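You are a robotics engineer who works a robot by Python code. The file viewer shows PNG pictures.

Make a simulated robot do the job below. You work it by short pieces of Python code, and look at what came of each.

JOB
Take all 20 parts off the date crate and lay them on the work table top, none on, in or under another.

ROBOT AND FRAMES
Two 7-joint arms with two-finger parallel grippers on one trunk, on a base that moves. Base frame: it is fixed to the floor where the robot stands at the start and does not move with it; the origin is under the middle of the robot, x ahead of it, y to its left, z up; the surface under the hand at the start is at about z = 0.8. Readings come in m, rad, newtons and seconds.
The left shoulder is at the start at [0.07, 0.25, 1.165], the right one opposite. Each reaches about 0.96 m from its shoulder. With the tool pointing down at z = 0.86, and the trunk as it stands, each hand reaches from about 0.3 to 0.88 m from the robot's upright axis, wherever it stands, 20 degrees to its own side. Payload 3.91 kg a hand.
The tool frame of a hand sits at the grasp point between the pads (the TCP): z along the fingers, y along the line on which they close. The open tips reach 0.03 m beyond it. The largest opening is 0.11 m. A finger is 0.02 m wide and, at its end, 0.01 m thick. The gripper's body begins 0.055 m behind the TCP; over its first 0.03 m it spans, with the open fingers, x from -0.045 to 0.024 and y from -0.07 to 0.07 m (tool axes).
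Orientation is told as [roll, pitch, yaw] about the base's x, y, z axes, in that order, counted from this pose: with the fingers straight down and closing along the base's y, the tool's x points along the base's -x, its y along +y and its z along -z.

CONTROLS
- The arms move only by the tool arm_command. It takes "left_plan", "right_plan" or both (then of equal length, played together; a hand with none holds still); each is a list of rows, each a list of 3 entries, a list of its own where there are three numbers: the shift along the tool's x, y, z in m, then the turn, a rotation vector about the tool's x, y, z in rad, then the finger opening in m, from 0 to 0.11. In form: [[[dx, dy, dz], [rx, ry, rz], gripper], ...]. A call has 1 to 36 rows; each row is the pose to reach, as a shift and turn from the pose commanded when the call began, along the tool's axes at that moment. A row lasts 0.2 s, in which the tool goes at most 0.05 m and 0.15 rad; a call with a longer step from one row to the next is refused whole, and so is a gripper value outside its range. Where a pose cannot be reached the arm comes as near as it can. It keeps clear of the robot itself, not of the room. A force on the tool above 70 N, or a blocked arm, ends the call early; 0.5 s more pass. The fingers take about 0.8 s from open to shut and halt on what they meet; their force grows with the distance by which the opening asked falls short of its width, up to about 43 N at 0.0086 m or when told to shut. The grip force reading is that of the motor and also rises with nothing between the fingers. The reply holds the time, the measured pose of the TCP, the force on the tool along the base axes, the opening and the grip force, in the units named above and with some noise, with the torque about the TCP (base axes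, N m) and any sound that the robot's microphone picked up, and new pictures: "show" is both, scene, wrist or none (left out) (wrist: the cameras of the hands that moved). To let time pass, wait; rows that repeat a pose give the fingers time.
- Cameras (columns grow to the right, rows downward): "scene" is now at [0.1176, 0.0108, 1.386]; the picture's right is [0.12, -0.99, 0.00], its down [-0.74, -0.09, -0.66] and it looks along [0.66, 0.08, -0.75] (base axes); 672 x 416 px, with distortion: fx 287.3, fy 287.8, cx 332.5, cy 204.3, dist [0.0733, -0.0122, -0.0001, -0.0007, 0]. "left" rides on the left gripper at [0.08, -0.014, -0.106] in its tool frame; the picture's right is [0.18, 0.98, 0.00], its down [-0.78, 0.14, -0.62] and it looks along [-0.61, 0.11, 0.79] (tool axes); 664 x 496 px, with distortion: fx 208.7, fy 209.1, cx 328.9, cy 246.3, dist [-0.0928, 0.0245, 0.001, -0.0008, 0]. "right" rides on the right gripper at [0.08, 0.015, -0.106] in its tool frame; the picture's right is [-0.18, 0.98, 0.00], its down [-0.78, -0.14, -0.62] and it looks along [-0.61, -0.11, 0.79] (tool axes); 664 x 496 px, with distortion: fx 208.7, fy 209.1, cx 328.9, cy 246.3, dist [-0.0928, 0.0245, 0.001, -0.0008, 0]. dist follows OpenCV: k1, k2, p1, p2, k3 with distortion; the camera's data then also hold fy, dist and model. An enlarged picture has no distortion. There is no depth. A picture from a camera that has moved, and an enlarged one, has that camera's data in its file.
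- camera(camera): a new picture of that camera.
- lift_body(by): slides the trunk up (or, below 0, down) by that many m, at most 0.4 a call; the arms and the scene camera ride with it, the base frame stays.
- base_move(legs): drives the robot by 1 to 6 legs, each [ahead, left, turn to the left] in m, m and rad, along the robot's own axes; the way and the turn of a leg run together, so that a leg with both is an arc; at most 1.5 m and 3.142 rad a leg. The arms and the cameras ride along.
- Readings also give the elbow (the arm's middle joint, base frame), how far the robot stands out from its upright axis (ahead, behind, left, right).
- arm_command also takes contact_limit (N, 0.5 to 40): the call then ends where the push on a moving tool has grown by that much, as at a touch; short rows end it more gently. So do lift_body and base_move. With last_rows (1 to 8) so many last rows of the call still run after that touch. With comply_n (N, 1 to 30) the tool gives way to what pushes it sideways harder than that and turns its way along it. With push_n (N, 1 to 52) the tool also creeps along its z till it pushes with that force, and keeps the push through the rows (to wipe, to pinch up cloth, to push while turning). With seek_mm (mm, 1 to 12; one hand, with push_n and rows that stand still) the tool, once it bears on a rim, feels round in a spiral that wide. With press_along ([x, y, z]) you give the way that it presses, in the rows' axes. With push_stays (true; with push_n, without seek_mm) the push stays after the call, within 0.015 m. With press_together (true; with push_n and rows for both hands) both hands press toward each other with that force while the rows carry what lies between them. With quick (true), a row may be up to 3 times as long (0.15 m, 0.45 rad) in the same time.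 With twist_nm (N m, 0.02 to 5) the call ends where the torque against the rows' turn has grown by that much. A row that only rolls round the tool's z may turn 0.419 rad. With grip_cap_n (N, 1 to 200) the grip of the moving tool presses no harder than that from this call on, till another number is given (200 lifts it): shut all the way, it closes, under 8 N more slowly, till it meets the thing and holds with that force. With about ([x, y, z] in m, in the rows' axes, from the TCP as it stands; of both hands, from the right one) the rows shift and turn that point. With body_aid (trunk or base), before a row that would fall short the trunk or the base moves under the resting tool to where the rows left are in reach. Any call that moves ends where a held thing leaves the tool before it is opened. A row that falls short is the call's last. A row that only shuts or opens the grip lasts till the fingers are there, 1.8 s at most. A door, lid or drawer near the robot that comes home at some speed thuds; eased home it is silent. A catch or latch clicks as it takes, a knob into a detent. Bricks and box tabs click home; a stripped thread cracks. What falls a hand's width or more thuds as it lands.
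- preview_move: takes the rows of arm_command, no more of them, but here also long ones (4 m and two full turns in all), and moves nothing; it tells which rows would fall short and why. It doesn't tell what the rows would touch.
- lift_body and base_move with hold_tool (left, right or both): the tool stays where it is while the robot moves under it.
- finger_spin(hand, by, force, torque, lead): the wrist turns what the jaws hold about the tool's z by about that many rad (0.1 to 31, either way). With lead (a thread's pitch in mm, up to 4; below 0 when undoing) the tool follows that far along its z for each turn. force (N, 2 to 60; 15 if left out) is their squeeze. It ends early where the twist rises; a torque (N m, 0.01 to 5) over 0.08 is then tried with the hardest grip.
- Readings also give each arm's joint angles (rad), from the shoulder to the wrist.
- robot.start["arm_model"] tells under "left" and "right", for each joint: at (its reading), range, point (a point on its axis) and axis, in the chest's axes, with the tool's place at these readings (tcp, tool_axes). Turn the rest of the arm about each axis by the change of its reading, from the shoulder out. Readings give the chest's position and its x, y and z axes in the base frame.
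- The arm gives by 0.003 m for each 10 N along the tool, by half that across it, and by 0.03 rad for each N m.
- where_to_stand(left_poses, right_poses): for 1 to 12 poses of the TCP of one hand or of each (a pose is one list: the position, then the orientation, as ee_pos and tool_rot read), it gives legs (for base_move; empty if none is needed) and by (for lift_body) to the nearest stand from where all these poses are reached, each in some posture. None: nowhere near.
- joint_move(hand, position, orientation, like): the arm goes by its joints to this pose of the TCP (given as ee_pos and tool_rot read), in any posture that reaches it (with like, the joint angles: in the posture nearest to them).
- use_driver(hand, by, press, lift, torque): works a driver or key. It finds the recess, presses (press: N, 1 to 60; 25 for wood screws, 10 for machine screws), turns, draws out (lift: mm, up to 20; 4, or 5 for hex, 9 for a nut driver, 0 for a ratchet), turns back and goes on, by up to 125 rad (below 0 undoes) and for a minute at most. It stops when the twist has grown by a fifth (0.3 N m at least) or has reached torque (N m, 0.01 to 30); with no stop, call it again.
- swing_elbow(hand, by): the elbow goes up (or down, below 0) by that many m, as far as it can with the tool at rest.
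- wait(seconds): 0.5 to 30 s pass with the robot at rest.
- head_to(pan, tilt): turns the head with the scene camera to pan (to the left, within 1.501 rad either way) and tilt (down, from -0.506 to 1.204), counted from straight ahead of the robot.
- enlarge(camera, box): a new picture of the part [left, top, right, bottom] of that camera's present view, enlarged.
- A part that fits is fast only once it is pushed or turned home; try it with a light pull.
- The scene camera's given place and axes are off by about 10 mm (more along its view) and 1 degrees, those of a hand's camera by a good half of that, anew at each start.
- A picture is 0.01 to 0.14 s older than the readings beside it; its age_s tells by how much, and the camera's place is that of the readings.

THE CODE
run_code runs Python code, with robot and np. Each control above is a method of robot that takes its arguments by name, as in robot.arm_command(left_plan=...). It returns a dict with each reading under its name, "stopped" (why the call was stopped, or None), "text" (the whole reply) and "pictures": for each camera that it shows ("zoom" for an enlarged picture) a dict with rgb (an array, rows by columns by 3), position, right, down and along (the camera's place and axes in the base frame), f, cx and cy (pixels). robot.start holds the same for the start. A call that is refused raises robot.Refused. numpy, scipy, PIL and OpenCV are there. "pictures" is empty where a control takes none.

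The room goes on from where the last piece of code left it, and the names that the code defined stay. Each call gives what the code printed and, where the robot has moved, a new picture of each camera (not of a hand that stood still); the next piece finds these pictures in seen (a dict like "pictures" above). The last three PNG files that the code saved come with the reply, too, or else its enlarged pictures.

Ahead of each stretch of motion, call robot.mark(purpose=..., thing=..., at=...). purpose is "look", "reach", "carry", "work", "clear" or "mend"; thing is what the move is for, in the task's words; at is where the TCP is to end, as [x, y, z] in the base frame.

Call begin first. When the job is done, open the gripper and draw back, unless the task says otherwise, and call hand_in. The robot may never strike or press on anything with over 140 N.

Request:
begin()

```text
The code runs in /workdir/runs/start0.
time_s: 0.0
left_ee_pos: [0.6328, 0.2759, 1.1121]
left_tool_rot: [0.001, -0.003, 0.002]
left_ft_force: [0.0, 0.4, -0.9]
left_torque: [0.02, -0.03, 0.01]
left_grip_width: 0.11
left_grasp_force: 0.0
left_joint angles: [1.763, 0.75, -1.539, 1.484, -1.436, 1.752, -2.393]
left_elbow: [0.3691, 0.5097, 1.2232]
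right_ee_pos: [0.6057, -0.276, 1.1268]
right_tool_rot: [-0.003, -0.002, 0.002]
right_ft_force: [0.2, 0.3, -0.9]
right_torque: [-0.01, -0.03, -0.02]
right_grip_width: 0.1099
right_grasp_force: 0.0
right_joint angles: [1.515, 0.744, -1.114, 1.574, -1.607, 2.0, -2.327]
right_elbow: [0.3769, -0.51, 1.1544]
trunk travel left (down, up): [-0.6, 0.34]
robot x, y, heading: [0.0002, 0.0029, -0.001]
stands out: [0.688, 0.294, 0.583, 0.593]
chest position: [-0.0163, 0.0009, 1.1684]
chest axes: [[0.9999, 0.0, 0.014], [0.0, 1.0, 0.0], [-0.014, 0.0, 0.9999]]
head pan, tilt: [0.124, 0.859]
at 0 s; pictures: scene, right, left
```

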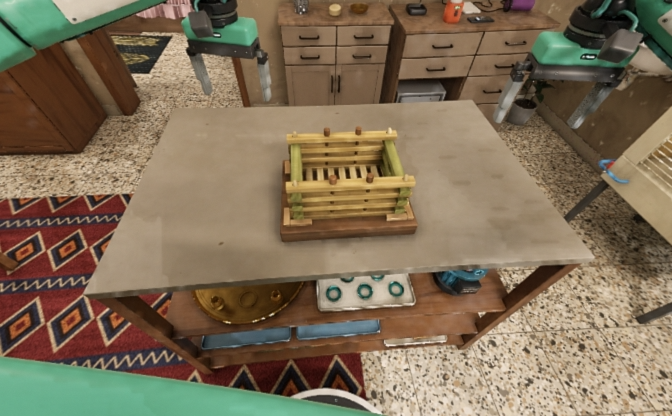

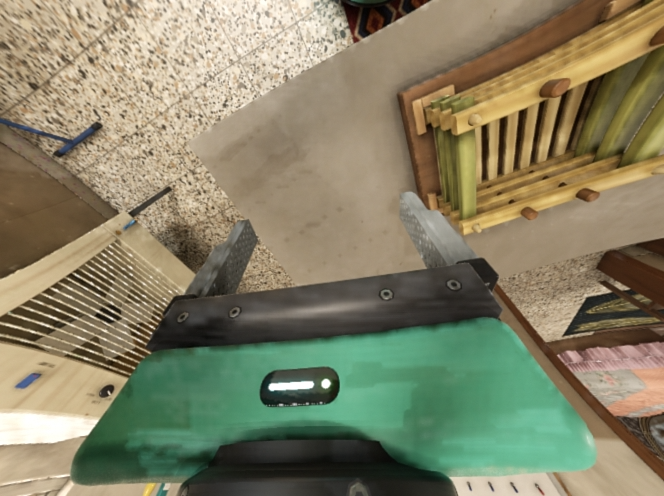

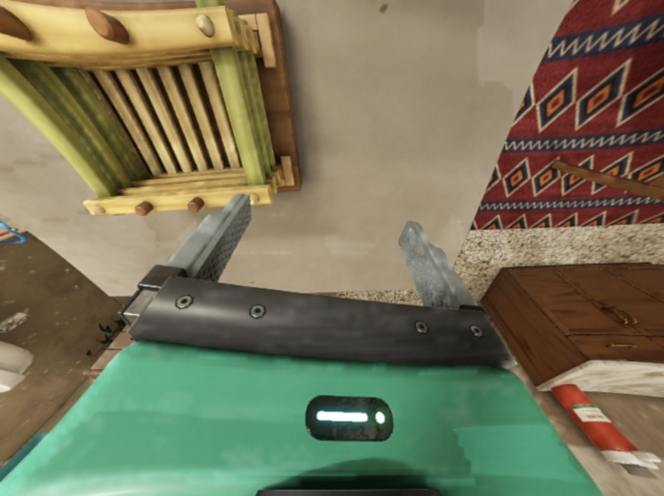

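```python
print(robot.start.keys())
print(robot.start['arm_model'])
for k,v in robot.start['pictures'].items():
    print(k,{a:b for a,b in v.items() if a!='rgb'})
r=robot.enlarge(camera='scene',box=[265,110,435,250])
print({a:b for a,b in r['pictures']['zoom'].items() if a!='rgb'}, r['pictures']['zoom']['rgb'].shape)
r=robot.enlarge(camera='left',box=[0,0,320,240])
r=robot.enlarge(camera='right',box=[380,0,664,250])
```

```text
dict_keys(['stopped', 'text', 'time_s', 'left_ee_pos', 'left_tool_rot', 'left_ft_force', 'left_torque', 'left_grip_width', 'left_grasp_force', 'left_joint angles', 'left_elbow', 'right_ee_pos', 'right_tool_rot', 'right_ft_force', 'right_torque', 'right_grip_width', 'right_grasp_force', 'right_joint angles', 'right_elbow', 'trunk travel left (down, up)', 'robot x, y, heading', 'stands out', 'chest position', 'chest axes', 'head pan, tilt', 'pictures', 'arm_model'])
{'left': {'at': [1.76226, 0.75102, -1.5399, 1.4844, -1.4371, 1.75266, -2.39267], 'range': [[-1.15192, 2.96706], [-0.40143, 2.56563], [-2.56563, 2.56563], [0.03491, 2.51327], [-2.86234, 2.86234], [-2.00713, 2.00713], [-3.00197, 3.00197]], 'point': [[0.0863, 0.1744, -0.0036], [0.0863, 0.25, -0.0036], [0.1726, 0.3319, 0.0119], [0.3874, 0.5083, 0.0511], [0.4865, 0.444, 0.0725], [0.669, 0.2757, 0.1131], [0.6676, 0.2757, 0.0581]], 'axis': [[0.0, -1.0, 0.0], [-0.1765, 0.0, 0.9843], [-0.7195, -0.6824, -0.129], [0.1972, -0.0225, -0.9801], [-0.7255, 0.669, -0.1613], [0.6797, 0.7333, -0.0162], [0.0256, -0.0016, 0.9997]], 'slides': [False, False, False, False, False, False, False], 'tcp': [0.6642, 0.276, -0.0769], 'tool_axes': [[-0.9997, -0.0013, 0.0256], [-0.0013, 1.0, 0.0017], [-0.0256, 0.0016, -0.9997]]}, 'right': {'at': [1.51442, 0.74334, -1.11335, 1.57341, -1.60675, 2.00015, -2.32705], 'range':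 [[-1.15192, 2.96706], [-0.40143, 2.56563], [-2.56563, 2.56563], [0.03491, 2.51327], [-2.86234, 2.86234], [-2.00713, 2.00713], [-3.00197, 3.00197]], 'point': [[0.0863, -0.1744, -0.0036], [0.0863, -0.25, -0.0036], [0.1744, -0.3312, -0.0098], [0.3927, -0.5075, -0.0163], [0.4826, -0.4426, 0.0298], [0.6423, -0.276, 0.1299], [0.6409, -0.2761, 0.0749]], 'axis': [[0.0, -1.0, 0.0], [-0.0704, 0.0, -0.9975], [0.7343, -0.6768, -0.0518], [-0.2351, -0.3252, 0.916], [0.6348, 0.6622, 0.398], [-0.7271, 0.6863, 0.0177], [-0.0265, -0.0023, -0.9996]], 'slides': [False, False, False, False, False, False, False], 'tcp': [0.6373, -0.2764, -0.06], 'tool_axes': [[-0.9996, 0.0002, 0.0265], [0.0001, 1.0, -0.0023], [-0.0265, -0.0023, -0.9996]]}}
scene {'position': array([0.1176, 0.0108, 1.386 ]), 'right': array([ 0.1228, -0.9924,  0.0017]), 'down': array([-0.7419, -0.0929, -0.664 ]), 'along': array([ 0.6591,  0.0802, -0.7477]), 'f': 287.3, 'cx': 332.5, 'cy': 204.3, 'fy': 287.8, 'dist': array([ 0.0733, -0.0122, -0.0001, -0.0007,  0.    ]), 'model': 'radial', 'age_s': 0.029}
right {'position': array([ 0.5262, -0.263 ,  1.2318]), 'right': array([ 0.1773,  0.9842, -0.0024]), 'down': array([ 0.7749, -0.1381,  0.6168]), 'along': array([ 0.6068, -0.1112, -0.7871]), 'f': 208.7, 'cx': 328.9, 'cy': 246.3, 'fy': 209.1, 'dist': array([-0.0928,  0.0245,  0.001 , -0.0008,  0.    ]), 'model': 'radial', 'age_s': 0.028}
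left {'position': array([0.5524, 0.2616, 1.2171]), 'right': array([-1.787e-01,  9.839e-01,  7.000e-04]), 'down': array([0.7743, 0.1402, 0.6171]), 'along': array([ 0.6071,  0.1108, -0.7869]), 'f': 208.7, 'cx': 328.9, 'cy': 246.3, 'fy': 209.1, 'dist': array([-0.0928,  0.0245,  0.001 , -0.0008,  0.    ]), 'model': 'radial', 'age_s': 0.043}
{'position': array([0.1176, 0.0108, 1.386 ]), 'right': array([ 0.1228, -0.9924,  0.0017]), 'down': array([-0.7419, -0.0929, -0.664 ]), 'along': array([ 0.6591,  0.0802, -0.7477]), 'f': 860.2, 'cx': 284.4, 'cy': 279.5, 'age_s': 0.029} (416, 672, 3)
at 0 s; pictures: 002_zoom.png, 003_zoom.png, 004_zoom.png
```

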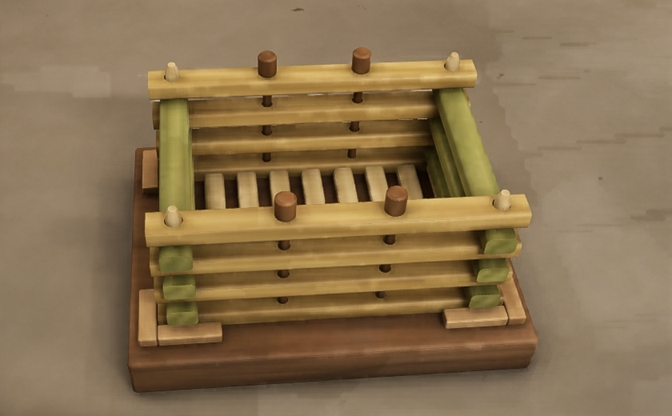

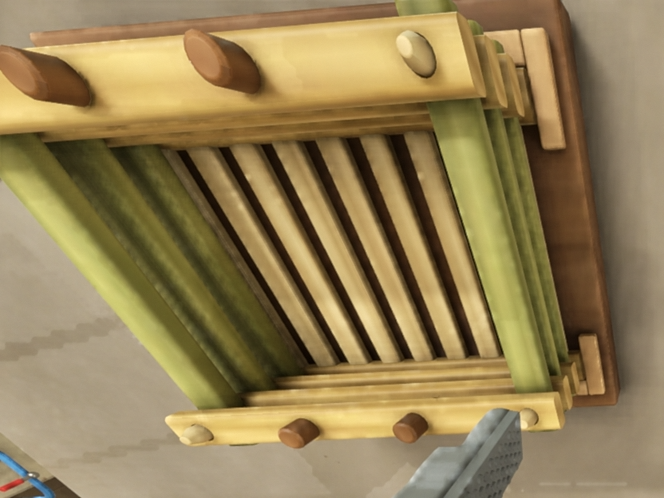

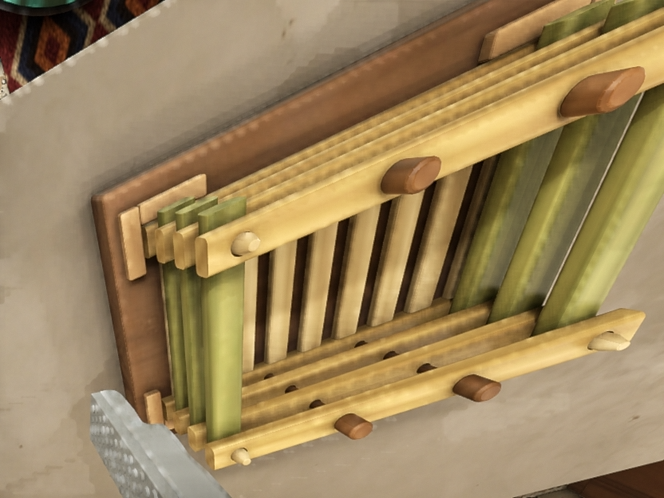

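```python
r=robot.enlarge(camera='scene',box=[275,165,355,245])
r=robot.enlarge(camera='scene',box=[345,160,425,240])
r=robot.enlarge(camera='scene',box=[280,120,410,190])
```

```text
at 0 s; pictures: 005_zoom.png, 006_zoom.png, 007_zoom.png
```

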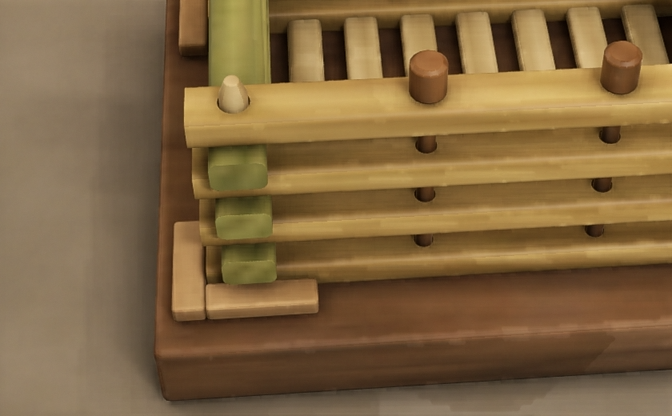

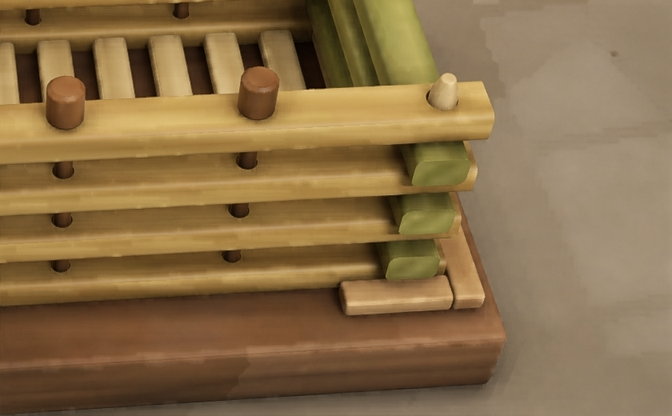

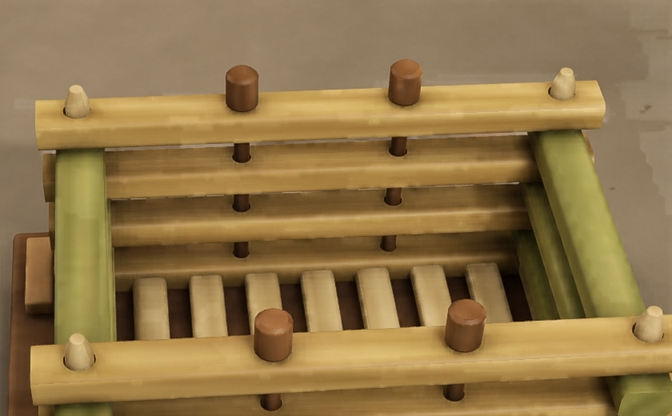

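```python
import cv2, os
from PIL import Image, ImageDraw
from scipy.spatial.transform import Rotation as Rot
np.set_printoptions(precision=4,suppress=True)
def K_of(p):
    return np.array([[p['f'],0,p['cx']],[0,p.get('fy',p['f']),p['cy']],[0,0,1.]])
def D_of(p):
    return np.array(p['dist'],float) if 'dist' in p else np.zeros(5)
def R_of(p):
    M=np.array([p['right'],p['down'],p['along']],float)
    U,S,Vt=np.linalg.svd(M); return U@Vt
def ray(p,uv):
    n=cv2.undistortPointsIter(np.array([[uv]],float),K_of(p),D_of(p),None,None,(cv2.TERM_CRITERIA_COUNT|cv2.TERM_CRITERIA_EPS,50,1e-9))[0,0]
    d=R_of(p).T@np.array([n[0],n[1],1.]); return np.array(p['position'],float),d/np.linalg.norm(d)
def proj(p,X):
    X=np.atleast_2d(np.array(X,float))
    Xc=(X-np.array(p['position']))@R_of(p).T
    uv,_=cv2.projectPoints(Xc,np.zeros(3),np.zeros(3),K_of(p),D_of(p))
    return uv[:,0,:]
def onz(p,uv,z):
    o,d=ray(p,uv); return o+d*(z-o[2])/d[2]
def tri(obs):
    A=np.zeros((3,3));b=np.zeros(3);rs=[]
    for p,uv in obs:
        o,d=ray(p,uv);M=np.eye(3)-np.outer(d,d);A+=M;b+=M@o;rs.append((o,M))
    X=np.linalg.solve(A,b)
    return X,np.array([np.linalg.norm(M@(X-o)) for o,M in rs])
def zoom(cam,box):
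    return robot.enlarge(camera=cam,box=box)['pictures']['zoom']
zs=zoom('scene',[265,110,435,250]); zl=zoom('left',[0,0,320,240]); zr=zoom('right',[380,0,664,250])
pts={
'postNL':[(zs,(172,208)),(zl,(407,42))],
'postFL':[(zs,(172,65)),(zl,(529,418))],
'postNR':[(zs,(505,192)),(zr,(252,242))],
'postFR':[(zs,(455,54)),(zl,(187,438)),(zr,(246,459))],
'pinNL':[(zs,(285,198)),(zl,(201,47)),(zr,(630,84))],
'pinNR':[(zs,(396,193)),(zl,(13,63)),(zr,(428,171))],
'pinFL':[(zs,(267,56)),(zl,(406,430)),(zr,(488,391))],
'pinFR':[(zs,(362,53)),(zl,(290,436)),(zr,(360,429))],
}
for k,v in pts.items(): print(k,*tri(v))
S=robot.start['pictures']['scene']
for uv in [(84,293),(594,260),(472,100),(172,108)]: print(onz(S,uv,0.8))
print(tri([(S,(594,260)),(robot.start['pictures']['right'],(188,141))]))
print('jig',tri([(zs,(531,341)),(zr,(95,196))]), tri([(zs,(135,148)),(zl,(617,403))]))
```

```text
postNL [0.5256 0.1433 0.9793] [0.0068 0.0068]
postFL [0.6886 0.1806 0.9751] [0.0108 0.0108]
postNR [ 0.5822 -0.0938  0.9675] [0.0062 0.0062]
postFR [ 0.7456 -0.0557  0.9668] [0.0077 0.0029 0.0056]
pinNL [0.5429 0.0613 0.9748] [0.0089 0.0056 0.0064]
pinNR [ 0.5608 -0.0159  0.9747] [0.0074 0.0041 0.0056]
pinFL [0.7106 0.0999 0.9716] [0.0107 0.0054 0.0066]
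pinFR [0.728  0.0215 0.9717] [0.0087 0.0034 0.0062]
[0.3288 0.5508 0.8   ]
[ 0.5417 -0.5279  0.8   ]
[ 1.2396 -0.3989  0.8   ]
[1.0351 0.7253 0.8   ]
(array([ 0.5542, -0.5527,  0.7834]), array([0.0075, 0.0075]))
jig (array([ 0.5538, -0.1442,  0.8343]), array([0.0118, 0.0118])) (array([0.7131, 0.2312, 0.8668]), array([0.009, 0.009]))
at 0 s; pictures: 008_zoom.png, 009_zoom.png, 010_zoom.png
```

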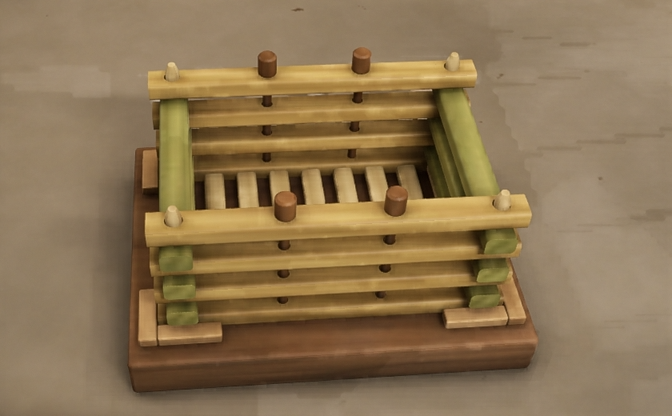

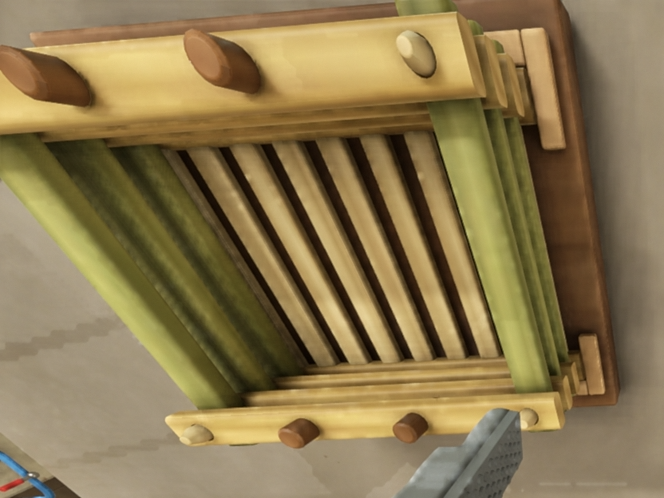

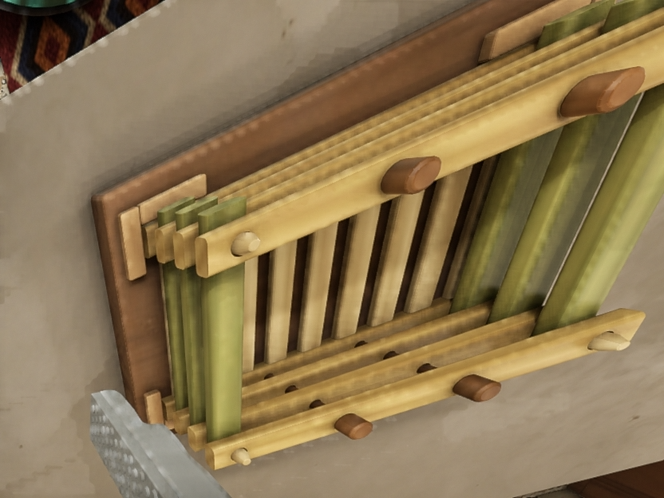

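```python
zfl=zoom('scene',[175,30,295,104]); zfr=zoom('scene',[480,55,630,140]); zhl=zoom('left',[160,170,500,350])
```

```text
at 0 s; pictures: 011_zoom.png, 012_zoom.png, 013_zoom.png
```

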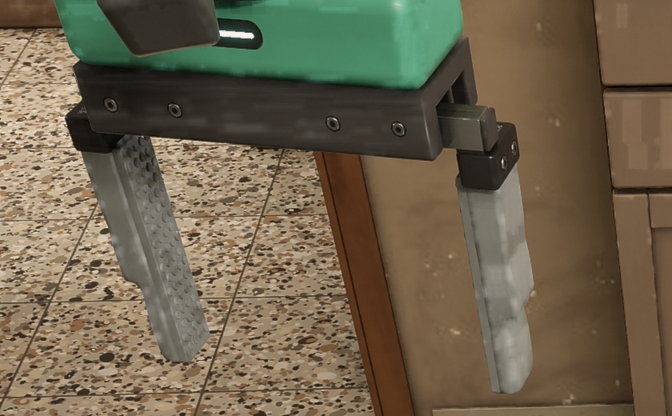

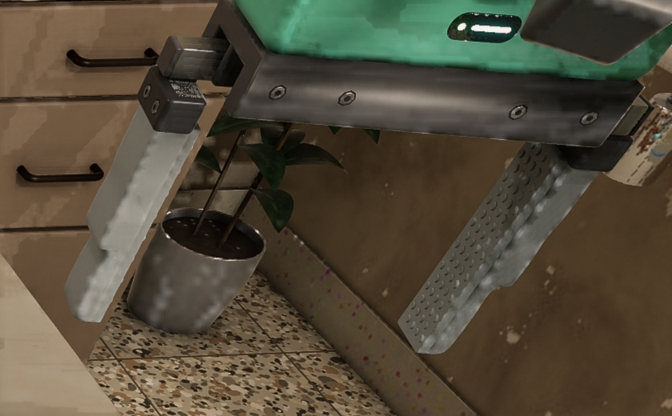

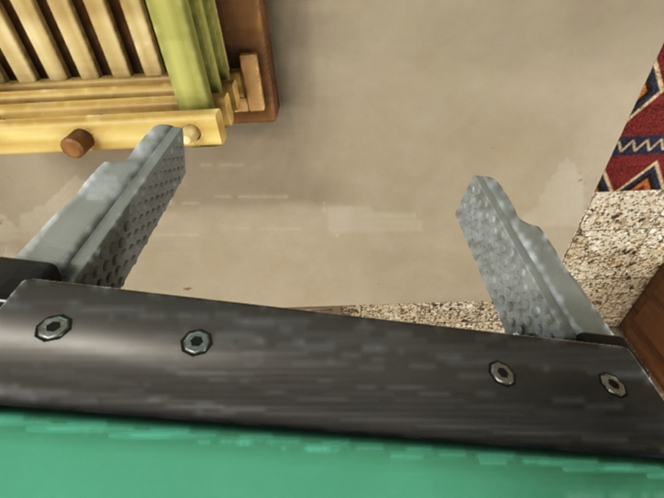

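```python
zhr=zoom('right',[160,170,500,350]); zr1=zoom('right',[390,70,530,175]); zr2=zoom('right',[450,155,664,250])
```

```text
at 0 s; pictures: 014_zoom.png, 015_zoom.png, 016_zoom.png
```

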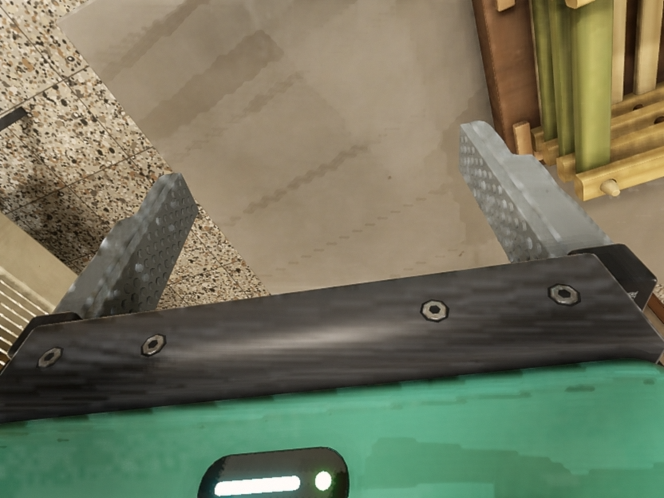

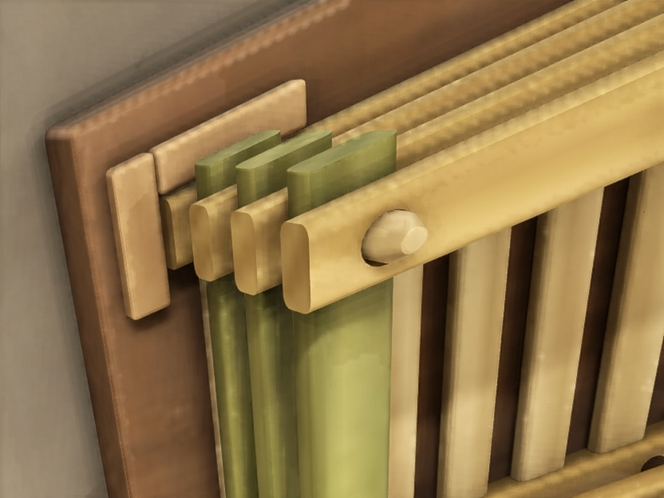

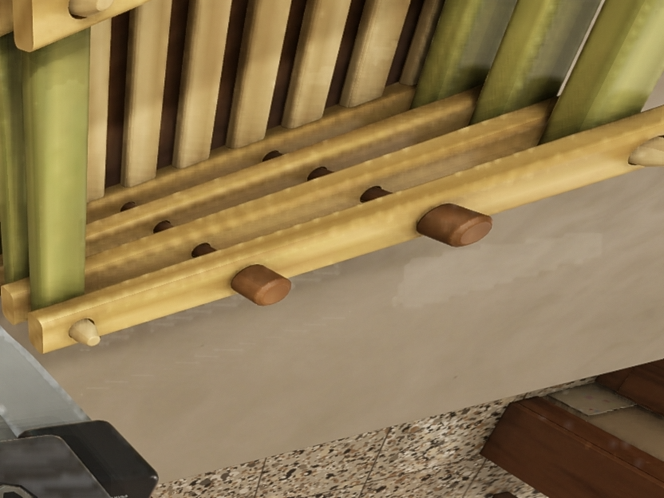

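```python
zl1=zoom('left',[170,0,300,97]); zl2=zoom('left',[180,140,310,237]); zl3=zoom('left',[70,150,200,247])
```

```text
at 0 s; pictures: 017_zoom.png, 018_zoom.png, 019_zoom.png
```

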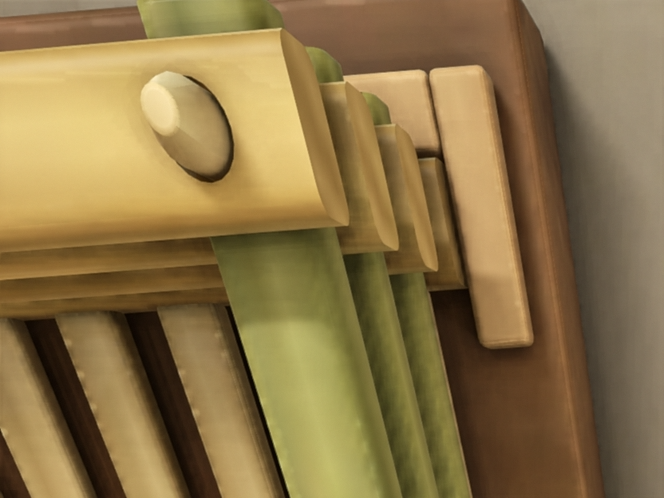

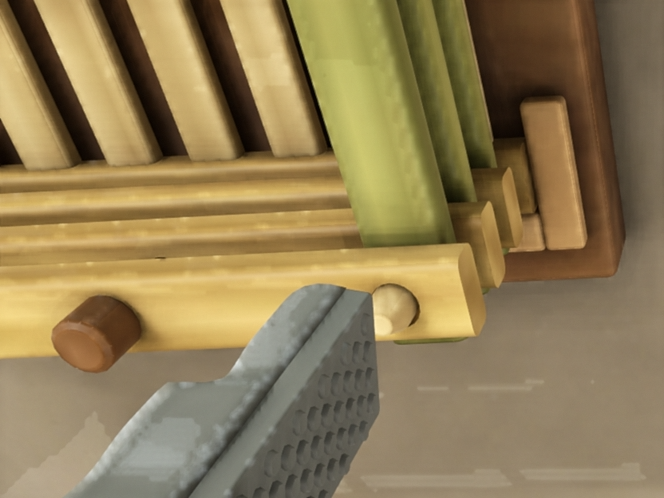

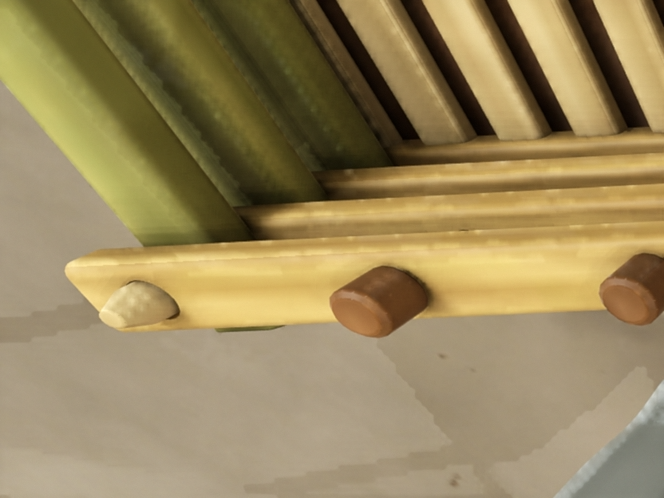

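```python
zs1=zoom('scene',[275,165,355,245]); zs2=zoom('scene',[345,160,425,240]); zs3=zoom('scene',[280,120,410,190])
for z in (zs1,zs2,zs3): print(z['f'],z['cx'],z['cy'])
```

```text
1498.8 426.8 204.4
1498.8 63.7 230.1
1491.0 271.7 461.7
at 0 s; pictures: 020_zoom.png, 021_zoom.png, 022_zoom.png
```

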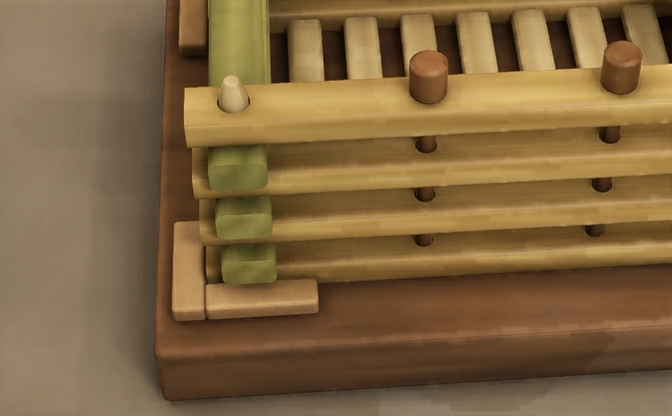

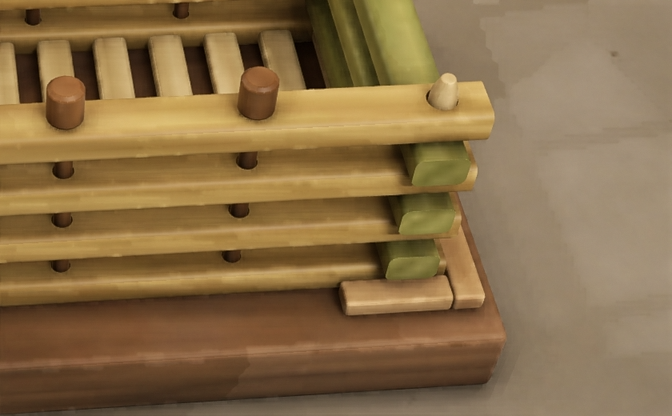

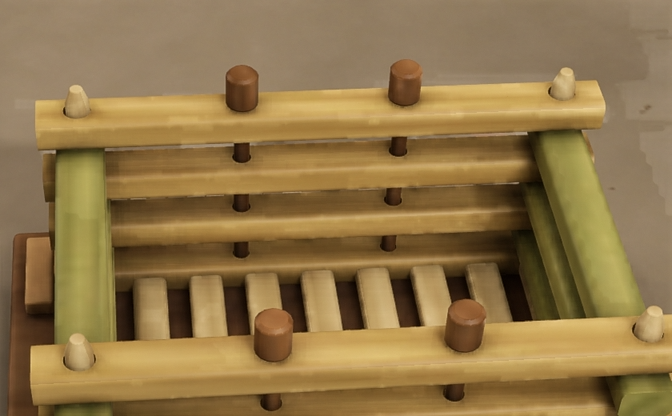

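```python
from scipy.optimize import least_squares
R0=np.diag([-1.,1,-1])
def Rtool(rpy): return Rot.from_euler('xyz',rpy).as_matrix()@R0
def rpy_of(R): return Rot.from_matrix(R@R0.T).as_euler('xyz')
st=robot.start
TL=(np.array(st['left_ee_pos']),Rtool(st['left_tool_rot'])); TR=(np.array(st['right_ee_pos']),Rtool(st['right_tool_rot']))
def corr(p,c):
    q=dict(p); R=R_of(p); q['position']=np.array(p['position'])+R.T@c[:3]
    R2=Rot.from_rotvec(c[3:6]).as_matrix()@R
    q['right'],q['down'],q['along']=R2; return q
P0=dict(cx=0.635,cy=0.043,yaw=0.234,a=0.12,b=0.085,zpost=0.972,zpin=0.975,ap=0.04,zrail=0.955,pitch=0.032,
        sx=0.024,sa=0.05,sb=0.035,sz=-0.06,tx=0.008,tz=0.029,gu=0.15,gv=0.11,gz=0.85,gv2=0.06)
names=list(P0)
def cr(P,u,v,z):
    c,s=np.cos(P['yaw']),np.sin(P['yaw']); return np.array([P['cx']+c*v-s*u,P['cy']+s*v+c*u,z])
def post(su,sv): return lambda P:cr(P,su*P['a'],sv*P['b'],P['zpost'])
def pin(su,sv): return lambda P:cr(P,su*P['ap'],sv*P['b'],P['zpin'])
def hole(su,sv,k): return lambda P:cr(P,su*P['ap'],sv*P['b'],P['zrail']-k*P['pitch'])
def phole(su,sv): return lambda P:cr(P,su*P['a'],sv*P['b'],P['zrail'])
def screw(T,k): return lambda P:T[0]+T[1]@np.array([P['sx'],[P['sa'],P['sb'],-P['sb'],-P['sa']][k],P['sz']])
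def tip(T,sy,sx): return lambda P:T[0]+T[1]@np.array([sx*P['tx'],sy*0.055,P['tz']])
def guide(su,sv): return lambda P:cr(P,su*P['gu'],sv*P['gv'],P['gz'])   # centre of outer end of the end guide's top
def guide2(su,sv): return lambda P:cr(P,su*P['gu'],sv*P['gv2'],P['gz'])
OB=[] # cam,pic,uv,fn,sigma(m)
def ob(c,p,uv,fn,s=0.0007): OB.append((c,p,uv,fn,s))
ob('scene',zs1,(231,80),post(1,-1)); ob('scene',zs2,(449,78),post(-1,-1)); ob('scene',zs3,(76,89),post(1,1)); ob('scene',zs3,(566,72),post(-1,1))
ob('scene',zs1,(428,62),pin(1,-1)); ob('scene',zs1,(623,53),pin(-1,-1)); ob('scene',zs3,(241,74),pin(1,1)); ob('scene',zs3,(406,68),pin(-1,1))
ob('scene',zs1,(233,102),phole(1,-1),.001); ob('scene',zs2,(443,99),phole(-1,-1),.001); ob('scene',zs3,(77,110),phole(1,1),.001); ob('scene',zs3,(562,91),phole(-1,1),.001)
for k,(a,b) in enumerate([((426,146),(609,135)),((425,194),(602,184)),((424,239),(595,230))]):
    ob('scene',zs1,a,hole(1,-1,k+1),.001); ob('scene',zs1,b,hole(-1,-1,k+1),.001)
for k,(a,b) in enumerate([((241,157),(398,150)),((241,206),(393,200)),((241,252),(389,245))]):
    ob('scene',zs3,a,hole(1,1,k+1),.001); ob('scene',zs3,b,hole(-1,1,k+1),.001)
ob('left',zl1,(160,104),post(1,-1)); ob('left',zl3,(110,318),post(-1,1)); ob('left',zl2,(381,325),post(1,1))
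ob('left',zl2,(82,347),pin(1,1)); ob('left',zl3,(360,313),pin(-1,1)); ob('left',zl,(201,47),pin(1,-1),.001)
ob('left',zl1,(197,132),phole(1,-1),.001);ob('left',zl2,(396,307),phole(1,1),.001)
ob('right',zr1,(414,240),post(-1,-1)); ob('right',zr2,(93,339),post(-1,1)); ob('right',zr2,(273,292),pin(-1,1)); ob('right',zr2,(471,231),pin(1,1))
ob('right',zr,(427,171),pin(-1,-1),.001); ob('right',zr,(627,85),pin(1,-1),.001); ob('right',zr,(624,343),post(1,1),.001)
ob('right',zr1,(389,240),phole(-1,-1),.001)
ob('scene',zs1,(188,303),guide(1,-1),.0015); ob('scene',zs1,(189,222),guide2(1,-1),.0015); ob('scene',zs2,(470,290),guide(-1,-1),.0015)
ob('left',zl1,(456,68),guide(1,-1),.0015); ob('left',zl1,(503,347),guide2(1,-1),.0015); ob('left',zl2,(564,248),guide(1,1),.0015); ob('left',zl2,(542,101),guide2(1,1),.0015)
ob('right',zr1,(132,165),guide(-1,-1),.0015); ob('right',zr1,(152,313),guide2(-1,-1),.0015)
for k,uv in enumerate([(111,105),(175,110),(333,124),(399,129)]): ob('scene',zfl,uv,screw(TL,k),.0005)
for k,uv in enumerate([(278,92),(347,98),(518,112),(589,118)]): ob('scene',zfr,uv,screw(TR,k),.0005)
for k,uv in enumerate([(613,384),(502,373),(197,342),(53,327)]): ob('left',zhl,uv,screw(TL,k),.0003)
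for k,uv in enumerate([(564,295),(434,310),(153,344),(50,357)]): ob('right',zhr,uv,screw(TR,k),.0003)
ob('scene',zfl,(190,361),tip(TL,1,1),.001);ob('scene',zfl,(208,336),tip(TL,1,-1),.001);ob('scene',zfr,(420,352),tip(TR,-1,1),.001);ob('scene',zfr,(398,322),tip(TR,-1,-1),.001)
ob('left',zl2,(372,294),tip(TL,-1,1),.0007);ob('left',zl2,(379,410),tip(TL,-1,-1),.0007);ob('left',zhl,(474,177),tip(TL,1,1));ob('left',zhl,(456,212),tip(TL,1,-1))
ob('right',zhr,(181,174),tip(TR,-1,1));ob('right',zhr,(198,208),tip(TR,-1,-1));ob('right',zhr,(461,125),tip(TR,1,1));ob('right',zhr,(460,163),tip(TR,1,-1))
cams=['scene','left','right']
def unpack(x): return {c:x[6*i:6*i+6] for i,c in enumerate(cams)},dict(zip(names,x[18:]))
def resid(x,verbose=False):
    C,P=unpack(x);r=[]
    for c,p,uv,fn,s in OB:
        q=corr(p,C[c]);o,d=ray(q,uv);X=fn(P);e=np.cross(X-o,d);e=R_of(q)@e
        r+=list(e/s)
        if verbose and np.linalg.norm(e)>2*s: print(c,uv,round(np.linalg.norm(e)*1000,1))
    r+=list(C['scene']/np.array([.007,.007,.012,.012,.012,.012]))
    for c in cams[1:]: r+=list(C[c]/np.array([.004,.004,.006,.008,.008,.008]))
    r+=[(P['sx']-.024)/.003,(P['tz']-.029)/.001,(P['tx']-.008)/.002]
    return np.array(r)
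def solve(x0):
    sol=least_squares(resid,x0,loss='soft_l1',x_scale=0.01)
    resid(sol.x,True); sd=np.sqrt(np.diag(np.linalg.inv(sol.jac.T@sol.jac)))
    C,P=unpack(sol.x); print(C); print({k:(round(float(v),4),round(float(s),4)) for (k,v),s in zip(P.items(),sd[18:])},sol.cost)
    return sol.x,C,P
X,C,P=solve(np.r_[np.zeros(18),list(P0.values())])
Sc=corr(S,C['scene'])
print(tri([(Sc,(594,260)),(corr(st['pictures']['right'],C['right']),(188,141))]))
```

```text
left (201, 47) 2.2
{'scene': array([-0.0023,  0.0007, -0.0068,  0.014 ,  0.0021,  0.0269]), 'left': array([-0.0013, -0.0015,  0.0087,  0.0139, -0.0039,  0.0035]), 'right': array([ 0.0042,  0.0018,  0.0025,  0.0032, -0.0079, -0.0104])}
{'cx': (0.6412, 0.0011), 'cy': (0.0486, 0.0003), 'yaw': (0.2336, 0.0022), 'a': (0.12, 0.0003), 'b': (0.0853, 0.0003), 'zpost': (0.9637, 0.0015), 'zpin': (0.9688, 0.0014), 'ap': (0.04, 0.0002), 'zrail': (0.9519, 0.0015), 'pitch': (0.0319, 0.0003), 'sx': (0.0223, 0.0006), 'sa': (0.0459, 0.0003), 'sb': (0.0252, 0.0002), 'sz': (-0.0636, 0.0011), 'tx': (0.0088, 0.0003), 'tz': (0.0289, 0.001), 'gu': (0.1487, 0.0007), 'gv': (0.111, 0.0009), 'gz': (0.8505, 0.0021), 'gv2': (0.0599, 0.0009)} 21.715712221617974
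(array([ 0.5566, -0.5469,  0.7881]), array([0.0002, 0.0002]))
at 0 s; pictures: none, as the robot has not moved
```

```python
cs=lambda p:corr(p,C['scene']); cl=lambda p:corr(p,C['left']); crr=lambda p:corr(p,C['right'])
L0=cl(st['pictures']['left']);Rr0=crr(st['pictures']['right'])
print('spotL',tri([(Sc,(221,243.5)),(L0,(384,8))]))
print('spotR',tri([(cs(zs2),(613,54)),(crr(zhr),(389,177))]))
def tocr(X):
    c,s=np.cos(P['yaw']),np.sin(P['yaw']);d=np.array(X)-[P['cx'],P['cy'],0]
    return np.array([-s*d[0]+c*d[1],c*d[0]+s*d[1],d[2]])
def onv(p,uv,v):
    o,d=ray(p,uv);a=tocr(o);b=tocr(o+d)-a;return a+b*(v-a[1])/b[1]
j=tocr(onz(cs(zs1),(160,358),0.84));print('jig NL top',j,'bottom',onv(cs(zs1),(166,399),j[1]))
j=tocr(onz(cs(zs2),(503,339),0.84));print('jig NR top',j,'bottom',onv(cs(zs2),(490,381),j[1]))
print('jig FL',tocr(onz(cl(zl2),(618,274),0.84)))
for uv in [(281,29),(322,222)]: print('rail end',tocr(onz(cl(zl1),uv,0.951)))
for uv in [(307,226),(310,308)]: print('rail end',tocr(onz(crr(zr1),uv,0.951)))
for uv in [(209,163),(268,161)]: print('green end',tocr(onz(cs(zs1),uv,0.935)))
for uv in [(409,75),(447,75)]: print('head',onv(cs(zs1),uv,-0.085))
for uv in [(417,138),(436,138)]: print('shaft',onv(cs(zs1),uv,-0.085))
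for uv in [(220,102),(247,102),(225,80),(238,80)]: print('post',onv(cs(zs1),uv,-0.085))
for uv in [(84,293),(594,260),(472,100),(172,108)]: X_=onz(Sc,uv,0.797);print(X_,tocr(X_))
print(robot.where_to_stand(left_poses=[[list(cr(P,0.04,0.085,0.99)),[0,0,0.23]]]))
```

```text
spotL (array([0.4535, 0.3198, 0.8008]), array([0., 0.]))
spotR (array([ 0.8073, -0.2236,  0.797 ]), array([0.0004, 0.0004]))
jig NL top [ 0.1615 -0.1315  0.84  ] bottom [ 0.1625 -0.1315  0.8073]
jig NR top [-0.1603 -0.1311  0.84  ] bottom [-0.1622 -0.1311  0.8063]
jig FL [0.1655 0.1277 0.84  ]
rail end [ 0.1401 -0.0957  0.951 ]
rail end [ 0.1387 -0.0716  0.951 ]
rail end [-0.1402 -0.096   0.951 ]
rail end [-0.1401 -0.0743  0.951 ]
green end [ 0.1313 -0.1031  0.935 ]
green end [ 0.1072 -0.1037  0.935 ]
head [ 0.0478 -0.085   0.9619]
head [ 0.0322 -0.085   0.9608]
shaft [ 0.0441 -0.085   0.9242]
shaft [ 0.0359 -0.085   0.9235]
post [ 0.1254 -0.085   0.9518]
post [ 0.1144 -0.085   0.9511]
post [ 0.1223 -0.085   0.9642]
post [ 0.1171 -0.085   0.9639]
[0.3035 0.5423 0.797 ] [ 0.5584 -0.2142  0.797 ]
[ 0.55   -0.5388  0.797 ] [-0.5504 -0.2247  0.797 ]
[ 1.2388 -0.3847  0.797 ] [-0.5599  0.481   0.797 ]
[0.9837 0.7167 0.797 ] [0.5706 0.4878 0.797 ]
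Traceback (most recent call last):
  File "code9", line 21, in <module>
    print(robot.where_to_stand(left_poses=[[list(cr(P,0.04,0.085,0.99)),[0,0,0.23]]]))
          ~~~~~~~~~~~~~~~~~~~~^^^^^^^^^^^^^^^^^^^^^^^^^^^^^^^^^^^^^^^^^^^^^^^^^^^^^^^
Refused: a pose must be a list of 6 entries
at 0 s; pictures: none, as the robot has not moved
```

```python
za=zoom('scene',[520,0,672,94]); zb=zoom('scene',[150,0,290,87])
def draw(p,pts,name,col=(255,0,0),r=2):
    im=Image.fromarray(p['rgb']).copy();d=ImageDraw.Draw(im)
    for u,v in proj(p,pts): d.ellipse([u-r,v-r,u+r,v+r],outline=col)
    im.save(name)
def boxpts(c,h): return np.array([[c[0]+a*h[0],c[1]+b*h[1],c[2]+e*h[2]] for a in(-1,1) for b in(-1,1) for e in(-1,1)])
pr=np.vstack([[[0.08,0.015,-0.106]],boxpts([0.085,0.015,-0.115],[.025,.025,.025])])
draw(cs(za),TR[0]+pr@TR[1].T,'a.png')
pl=np.vstack([[[0.08,-0.014,-0.106]],boxpts([0.085,-0.014,-0.115],[.025,.025,.025])])
draw(cs(zb),TL[0]+pl@TL[1].T,'b.png')
for z in (0.2,0.3,0.4): print(onz(Sc,(335,390),z))
```

```text
[0.2959 0.0087 0.2   ]
[0.2805 0.009  0.3   ]
[0.2651 0.0093 0.4   ]
at 0 s; pictures: a.png, b.png
```

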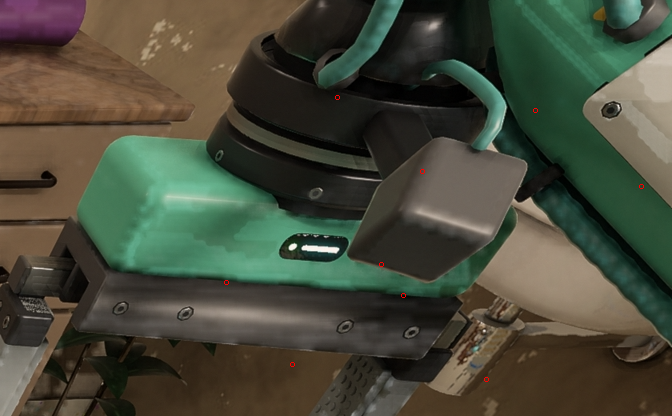

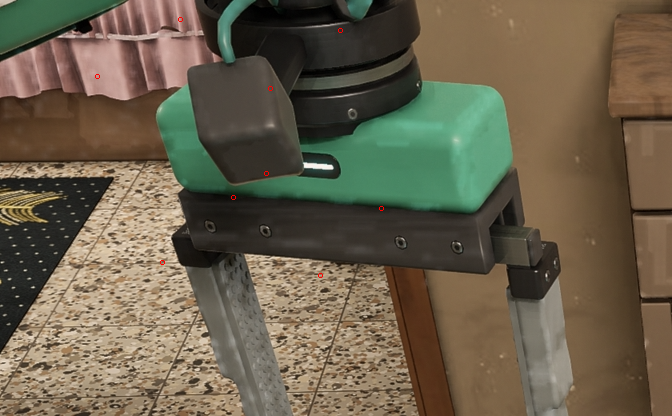

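```python
def Rc(yaw,tilt=0.):  # yaw about z in the crate frame; tilt>0: fingers lean to the tool's -x side (forward at yaw 0)
    return Rot.from_euler('z',P['yaw']+yaw).as_matrix()@Rot.from_euler('y',-tilt).as_matrix()@R0
def pose6(p,R): return [float(a) for a in list(p)+list(rpy_of(R))]
print(Rc(0,np.pi/4)[:,2],Rc(np.pi/2,-np.pi/4)[:,2])
def poses(s):
    h=np.pi/2*s
    return [pose6(cr(P,s*0.04,-0.105,0.98),Rc(0,np.pi/4)),pose6(cr(P,s*0.04,-0.105,1.11),Rc(0,np.pi/4)),pose6(cr(P,s*0.04,0.065,0.98),Rc(0,np.pi/4)),
      pose6(cr(P,0,s*0.085,0.9),Rc(h)),pose6(cr(P,0,s*0.085,1.01),Rc(h)),pose6(cr(P,s*0.12,0,0.885),Rc(0)),
      pose6(cr(P,s*0.24,0.15,0.828),Rc(0)),pose6(cr(P,s*0.505,0.125,0.828),Rc(0)),
      pose6(cr(P,s*0.34,-0.05,0.828),Rc(h,-np.pi/4)),pose6(cr(P,s*0.5,-0.05,0.828),Rc(h,-np.pi/4)),pose6(cr(P,s*0.34,-0.12,0.828),Rc(h,-np.pi/4))]
print(robot.where_to_stand(left_poses=poses(1))['text'])
print(robot.where_to_stand(right_poses=poses(-1))['text'])
print(robot.where_to_stand(left_poses=poses(1),right_poses=poses(-1))['text'])
print(cr(P,0,-0.585,0))
```

```text
[ 0.6879  0.1637 -0.7071] [ 0.1637 -0.6879 -0.7071]
legs: [[0.075, 0.0, 0.0]]
by: 0.0
legs: [[0.15, -0.15, 0.0], [0.0, 0.0, 0.262]]
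by: 0.0
legs: [[0.15, -0.15, 0.0], [0.0, 0.0, 0.262]]
by: -0.2
[ 0.0721 -0.0868  0.    ]
at 0 s; pictures: scene
```

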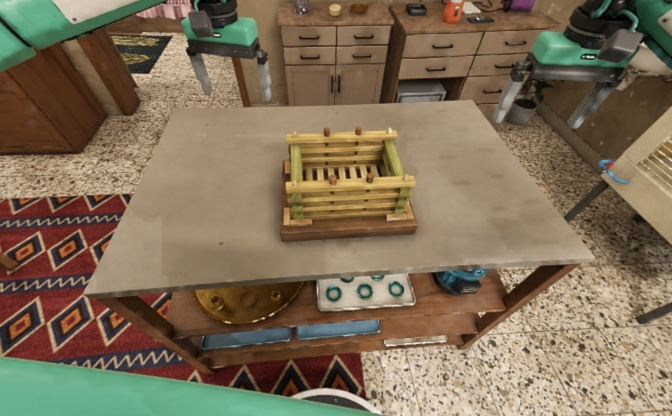

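```python
AM=st['arm_model']
def fk(side,q,full=False):
    m=AM[side];R=np.eye(3);t=np.zeros(3);pts=[]
    for i in range(7):
        p=np.array(m['point'][i]);a=np.array(m['axis'][i]);a=a/np.linalg.norm(a)
        pts.append(R@p+t)
        Ri=Rot.from_rotvec(a*(q[i]-m['at'][i])).as_matrix();ti=p-Ri@p
        t=R@ti+t;R=R@Ri
    pos=R@np.array(m['tcp'])+t;Rt=R@np.array(m['tool_axes']).T
    return (pos,Rt,pts) if full else (pos,Rt)
def ik(side,p,R,q0,chest,heading):
    Rb=Rot.from_euler('z',heading).as_matrix()@np.array(st['chest axes']).T
    pc=Rb.T@(np.array(p)-chest);Rcx=Rb.T@R
    lo,hi=np.array(AM[side]['range']).T
    def f(q):
        a,b=fk(side,q);return np.r_[(a-pc)*10,Rot.from_matrix(b@Rcx.T).as_rotvec()*2,(q-q0)*0.01]
    s=least_squares(f,np.clip(q0,lo+.06,hi-.06),bounds=(lo+.05,hi-.05))
    a,b=fk(side,s.x);return s.x,np.linalg.norm(a-pc),np.linalg.norm(Rot.from_matrix(b@Rcx.T).as_rotvec())
for v0,dz in [(-0.585,0),(-0.56,0),(-0.56,-0.06)]:
    print(v0,dz)
    ch=cr(P,0,v0-0.0163,1.1684+dz)
    for side,s in (('left',1),('right',-1)):
        for k,ps in enumerate(poses(s)):
            q,e,er=ik(side,ps[:3],Rtool(ps[3:]),np.array(AM[side]['at']),ch,P['yaw'])
            print(side,k,np.round(q,2),round(e,4),round(er,3))
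```

```text
-0.585 0
left 0 [ 1.43  0.43 -1.61  2.31 -2.49  1.79 -1.36] 0.0 0.0
left 1 [ 1.72  0.43 -1.46  2.29 -2.12  1.81 -1.38] 0.0 0.0
left 2 [ 1.48  0.44 -1.6   1.85 -2.45  1.43 -1.65] 0.0 0.0
left 3 [ 1.47  0.19 -1.62  1.22 -1.64  1.48 -0.54] 0.0 0.0
left 4 [ 1.66  0.2  -1.62  1.24 -1.48  1.57 -0.53] 0.0 0.0
left 5 [ 1.46  0.56 -1.65  1.7  -1.69  1.44 -1.99] 0.0 0.0
left 6 [ 1.4   0.5  -1.66  1.08 -1.62  1.35 -2.55] 0.0 0.0
left 7 [ 1.39  0.84 -1.67  0.99 -1.57  1.3  -2.95] 0.0041 0.038
left 8 [ 1.27  1.19 -1.72  1.64 -0.84  0.94 -1.55] 0.0 0.0
left 9 [ 1.25  1.27 -1.69  1.3  -0.71  1.24 -1.87] 0.0 0.0
left 10 [ 1.3   1.34 -1.81  1.84 -0.87  0.86 -1.54] 0.0 0.0
right 0 [ 1.21  0.42 -1.41  2.31 -2.63  1.91 -1.55] 0.0 0.0
right 1 [ 1.55  0.4  -1.3   2.29 -2.21  1.96 -1.48] 0.0 0.0
right 2 [ 1.27  0.42 -1.35  1.85 -2.58  1.55 -1.82] 0.0 0.0
right 3 [ 0.99  0.25 -1.11  1.83 -2.08  1.96 -0.23] 0.0 0.0
right 4 [ 1.29  0.27 -1.16  1.84 -1.76  1.96 -0.1 ] 0.0 0.0
right 5 [ 1.19  0.54 -1.29  1.7  -1.89  1.69 -2.05] 0.0 0.0
right 6 [ 1.22  0.49 -1.31  1.08 -1.89  1.51 -2.58] 0.0 0.0
right 7 [ 1.39  0.84 -1.66  0.99 -1.57  1.3  -2.95] 0.0041 0.038
right 8 [ 0.89  1.18 -1.22  1.64 -1.03  1.07 -1.44] 0.0 0.0
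right 9 [ 0.9   1.26 -1.21  1.3  -0.87  1.32 -1.79] 0.0 0.0
right 10 [ 0.93  1.34 -1.38  1.84 -0.98  0.93 -1.47] 0.0 0.0
-0.56 0
left 0 [ 1.42  0.41 -1.62  2.36 -2.49  1.85 -1.31] 0.0 0.0
left 1 [ 1.73  0.41 -1.45  2.35 -2.09  1.86 -1.32] 0.0 0.0
left 2 [ 1.47  0.45 -1.6   1.93 -2.46  1.48 -1.61] 0.0 0.0
left 3 [ 1.46  0.23 -1.61  1.33 -1.66  1.49 -0.47] 0.0 0.0
left 4 [ 1.66  0.23 -1.62  1.34 -1.48  1.56 -0.46] 0.0 0.0
left 5 [ 1.45  0.59 -1.65  1.78 -1.7   1.45 -1.93] 0.0 0.0
left 6 [ 1.4   0.56 -1.67  1.21 -1.64  1.34 -2.48] 0.0 0.0
left 7 [ 1.38  0.9  -1.65  1.08 -1.57  1.31 -2.95] 0.0004 0.004
left 8 [ 1.28  1.24 -1.75  1.72 -0.85  0.91 -1.55] 0.0 0.0
left 9 [ 1.27  1.33 -1.74  1.38 -0.7   1.21 -1.88] 0.0 0.0
left 10 [ 1.31  1.39 -1.85  1.91 -0.89  0.83 -1.54] 0.0 0.0
right 0 [ 1.24  0.4  -1.46  2.36 -2.61  1.96 -1.47] 0.0 0.0
right 1 [ 1.62  0.39 -1.34  2.35 -2.15  1.96 -1.38] 0.0 0.0
right 2 [ 1.26  0.43 -1.36  1.93 -2.59  1.6  -1.78] 0.0 0.0
right 3 [ 0.99  0.27 -1.14  1.9  -2.05  1.96 -0.16] 0.0 0.0
right 4 [ 1.28  0.28 -1.17  1.91 -1.74  1.96 -0.03] 0.0 0.0
right 5 [ 1.17  0.57 -1.29  1.78 -1.89  1.7  -1.99] 0.0 0.0
right 6 [ 1.2   0.55 -1.3   1.21 -1.89  1.52 -2.52] 0.0 0.0
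right 7 [ 1.36  0.9  -1.63  1.08 -1.59  1.32 -2.95] 0.0004 0.004
right 8 [ 0.9   1.24 -1.28  1.72 -1.01  1.01 -1.45] 0.0 0.0
right 9 [ 0.92  1.32 -1.29  1.38 -0.83  1.27 -1.81] 0.0 0.0
right 10 [ 0.94  1.39 -1.43  1.91 -0.97  0.89 -1.48] 0.0 0.0
-0.56 -0.06
left 0 [ 1.56  0.4  -1.53  2.37 -2.3   1.87 -1.3 ] 0.0 0.0
left 1 [ 1.88  0.42 -1.39  2.29 -1.92  1.83 -1.36] 0.0 0.0
left 2 [ 1.58  0.45 -1.56  1.94 -2.34  1.52 -1.64] 0.0 0.0
left 3 [ 1.57  0.23 -1.61  1.35 -1.56  1.53 -0.46] 0.0 0.0
left 4 [ 1.77  0.22 -1.62  1.32 -1.38  1.61 -0.48] 0.0 0.0
left 5 [ 1.54  0.6  -1.62  1.81 -1.61  1.52 -1.93] 0.0 0.0
left 6 [ 1.48  0.59 -1.64  1.26 -1.61  1.43 -2.46] 0.0 0.0
left 7 [ 1.47  0.93 -1.65  1.13 -1.56  1.4  -2.94] 0.0 0.0
left 8 [ 1.4   1.3  -1.74  1.79 -0.86  0.99 -1.44] 0.0 0.0
left 9 [ 1.4   1.39 -1.74  1.46 -0.74  1.28 -1.77] 0.0 0.0
left 10 [ 1.42  1.45 -1.81  1.98 -0.91  0.93 -1.42] 0.0 0.0
right 0 [ 1.44  0.39 -1.43  2.37 -2.37  1.96 -1.39] 0.0 0.0
right 1 [ 1.75  0.39 -1.27  2.29 -1.99  1.96 -1.41] 0.0 0.0
right 2 [ 1.36  0.42 -1.31  1.94 -2.48  1.67 -1.8 ] 0.0 0.0
right 3 [ 1.16  0.28 -1.16  1.92 -1.87  1.96 -0.08] 0.0 0.0
right 4 [ 1.47  0.3  -1.21  1.89 -1.56  1.91  0.01] 0.0 0.0
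right 5 [ 1.25  0.56 -1.24  1.81 -1.8   1.78 -1.96] 0.0 0.0
right 6 [ 1.27  0.57 -1.27  1.26 -1.85  1.61 -2.49] 0.0 0.0
right 7 [ 1.26  0.91 -1.26  1.13 -1.77  1.54 -2.95] 0.0 0.0
right 8 [ 1.01  1.29 -1.28  1.79 -0.99  1.08 -1.36] 0.0 0.0
right 9 [ 1.04  1.38 -1.31  1.46 -0.83  1.33 -1.72] 0.0 0.0
right 10 [ 1.06  1.45 -1.42  1.98 -0.96  0.97 -1.39] 0.0 0.0
at 0 s; pictures: none, as the robot has not moved
```

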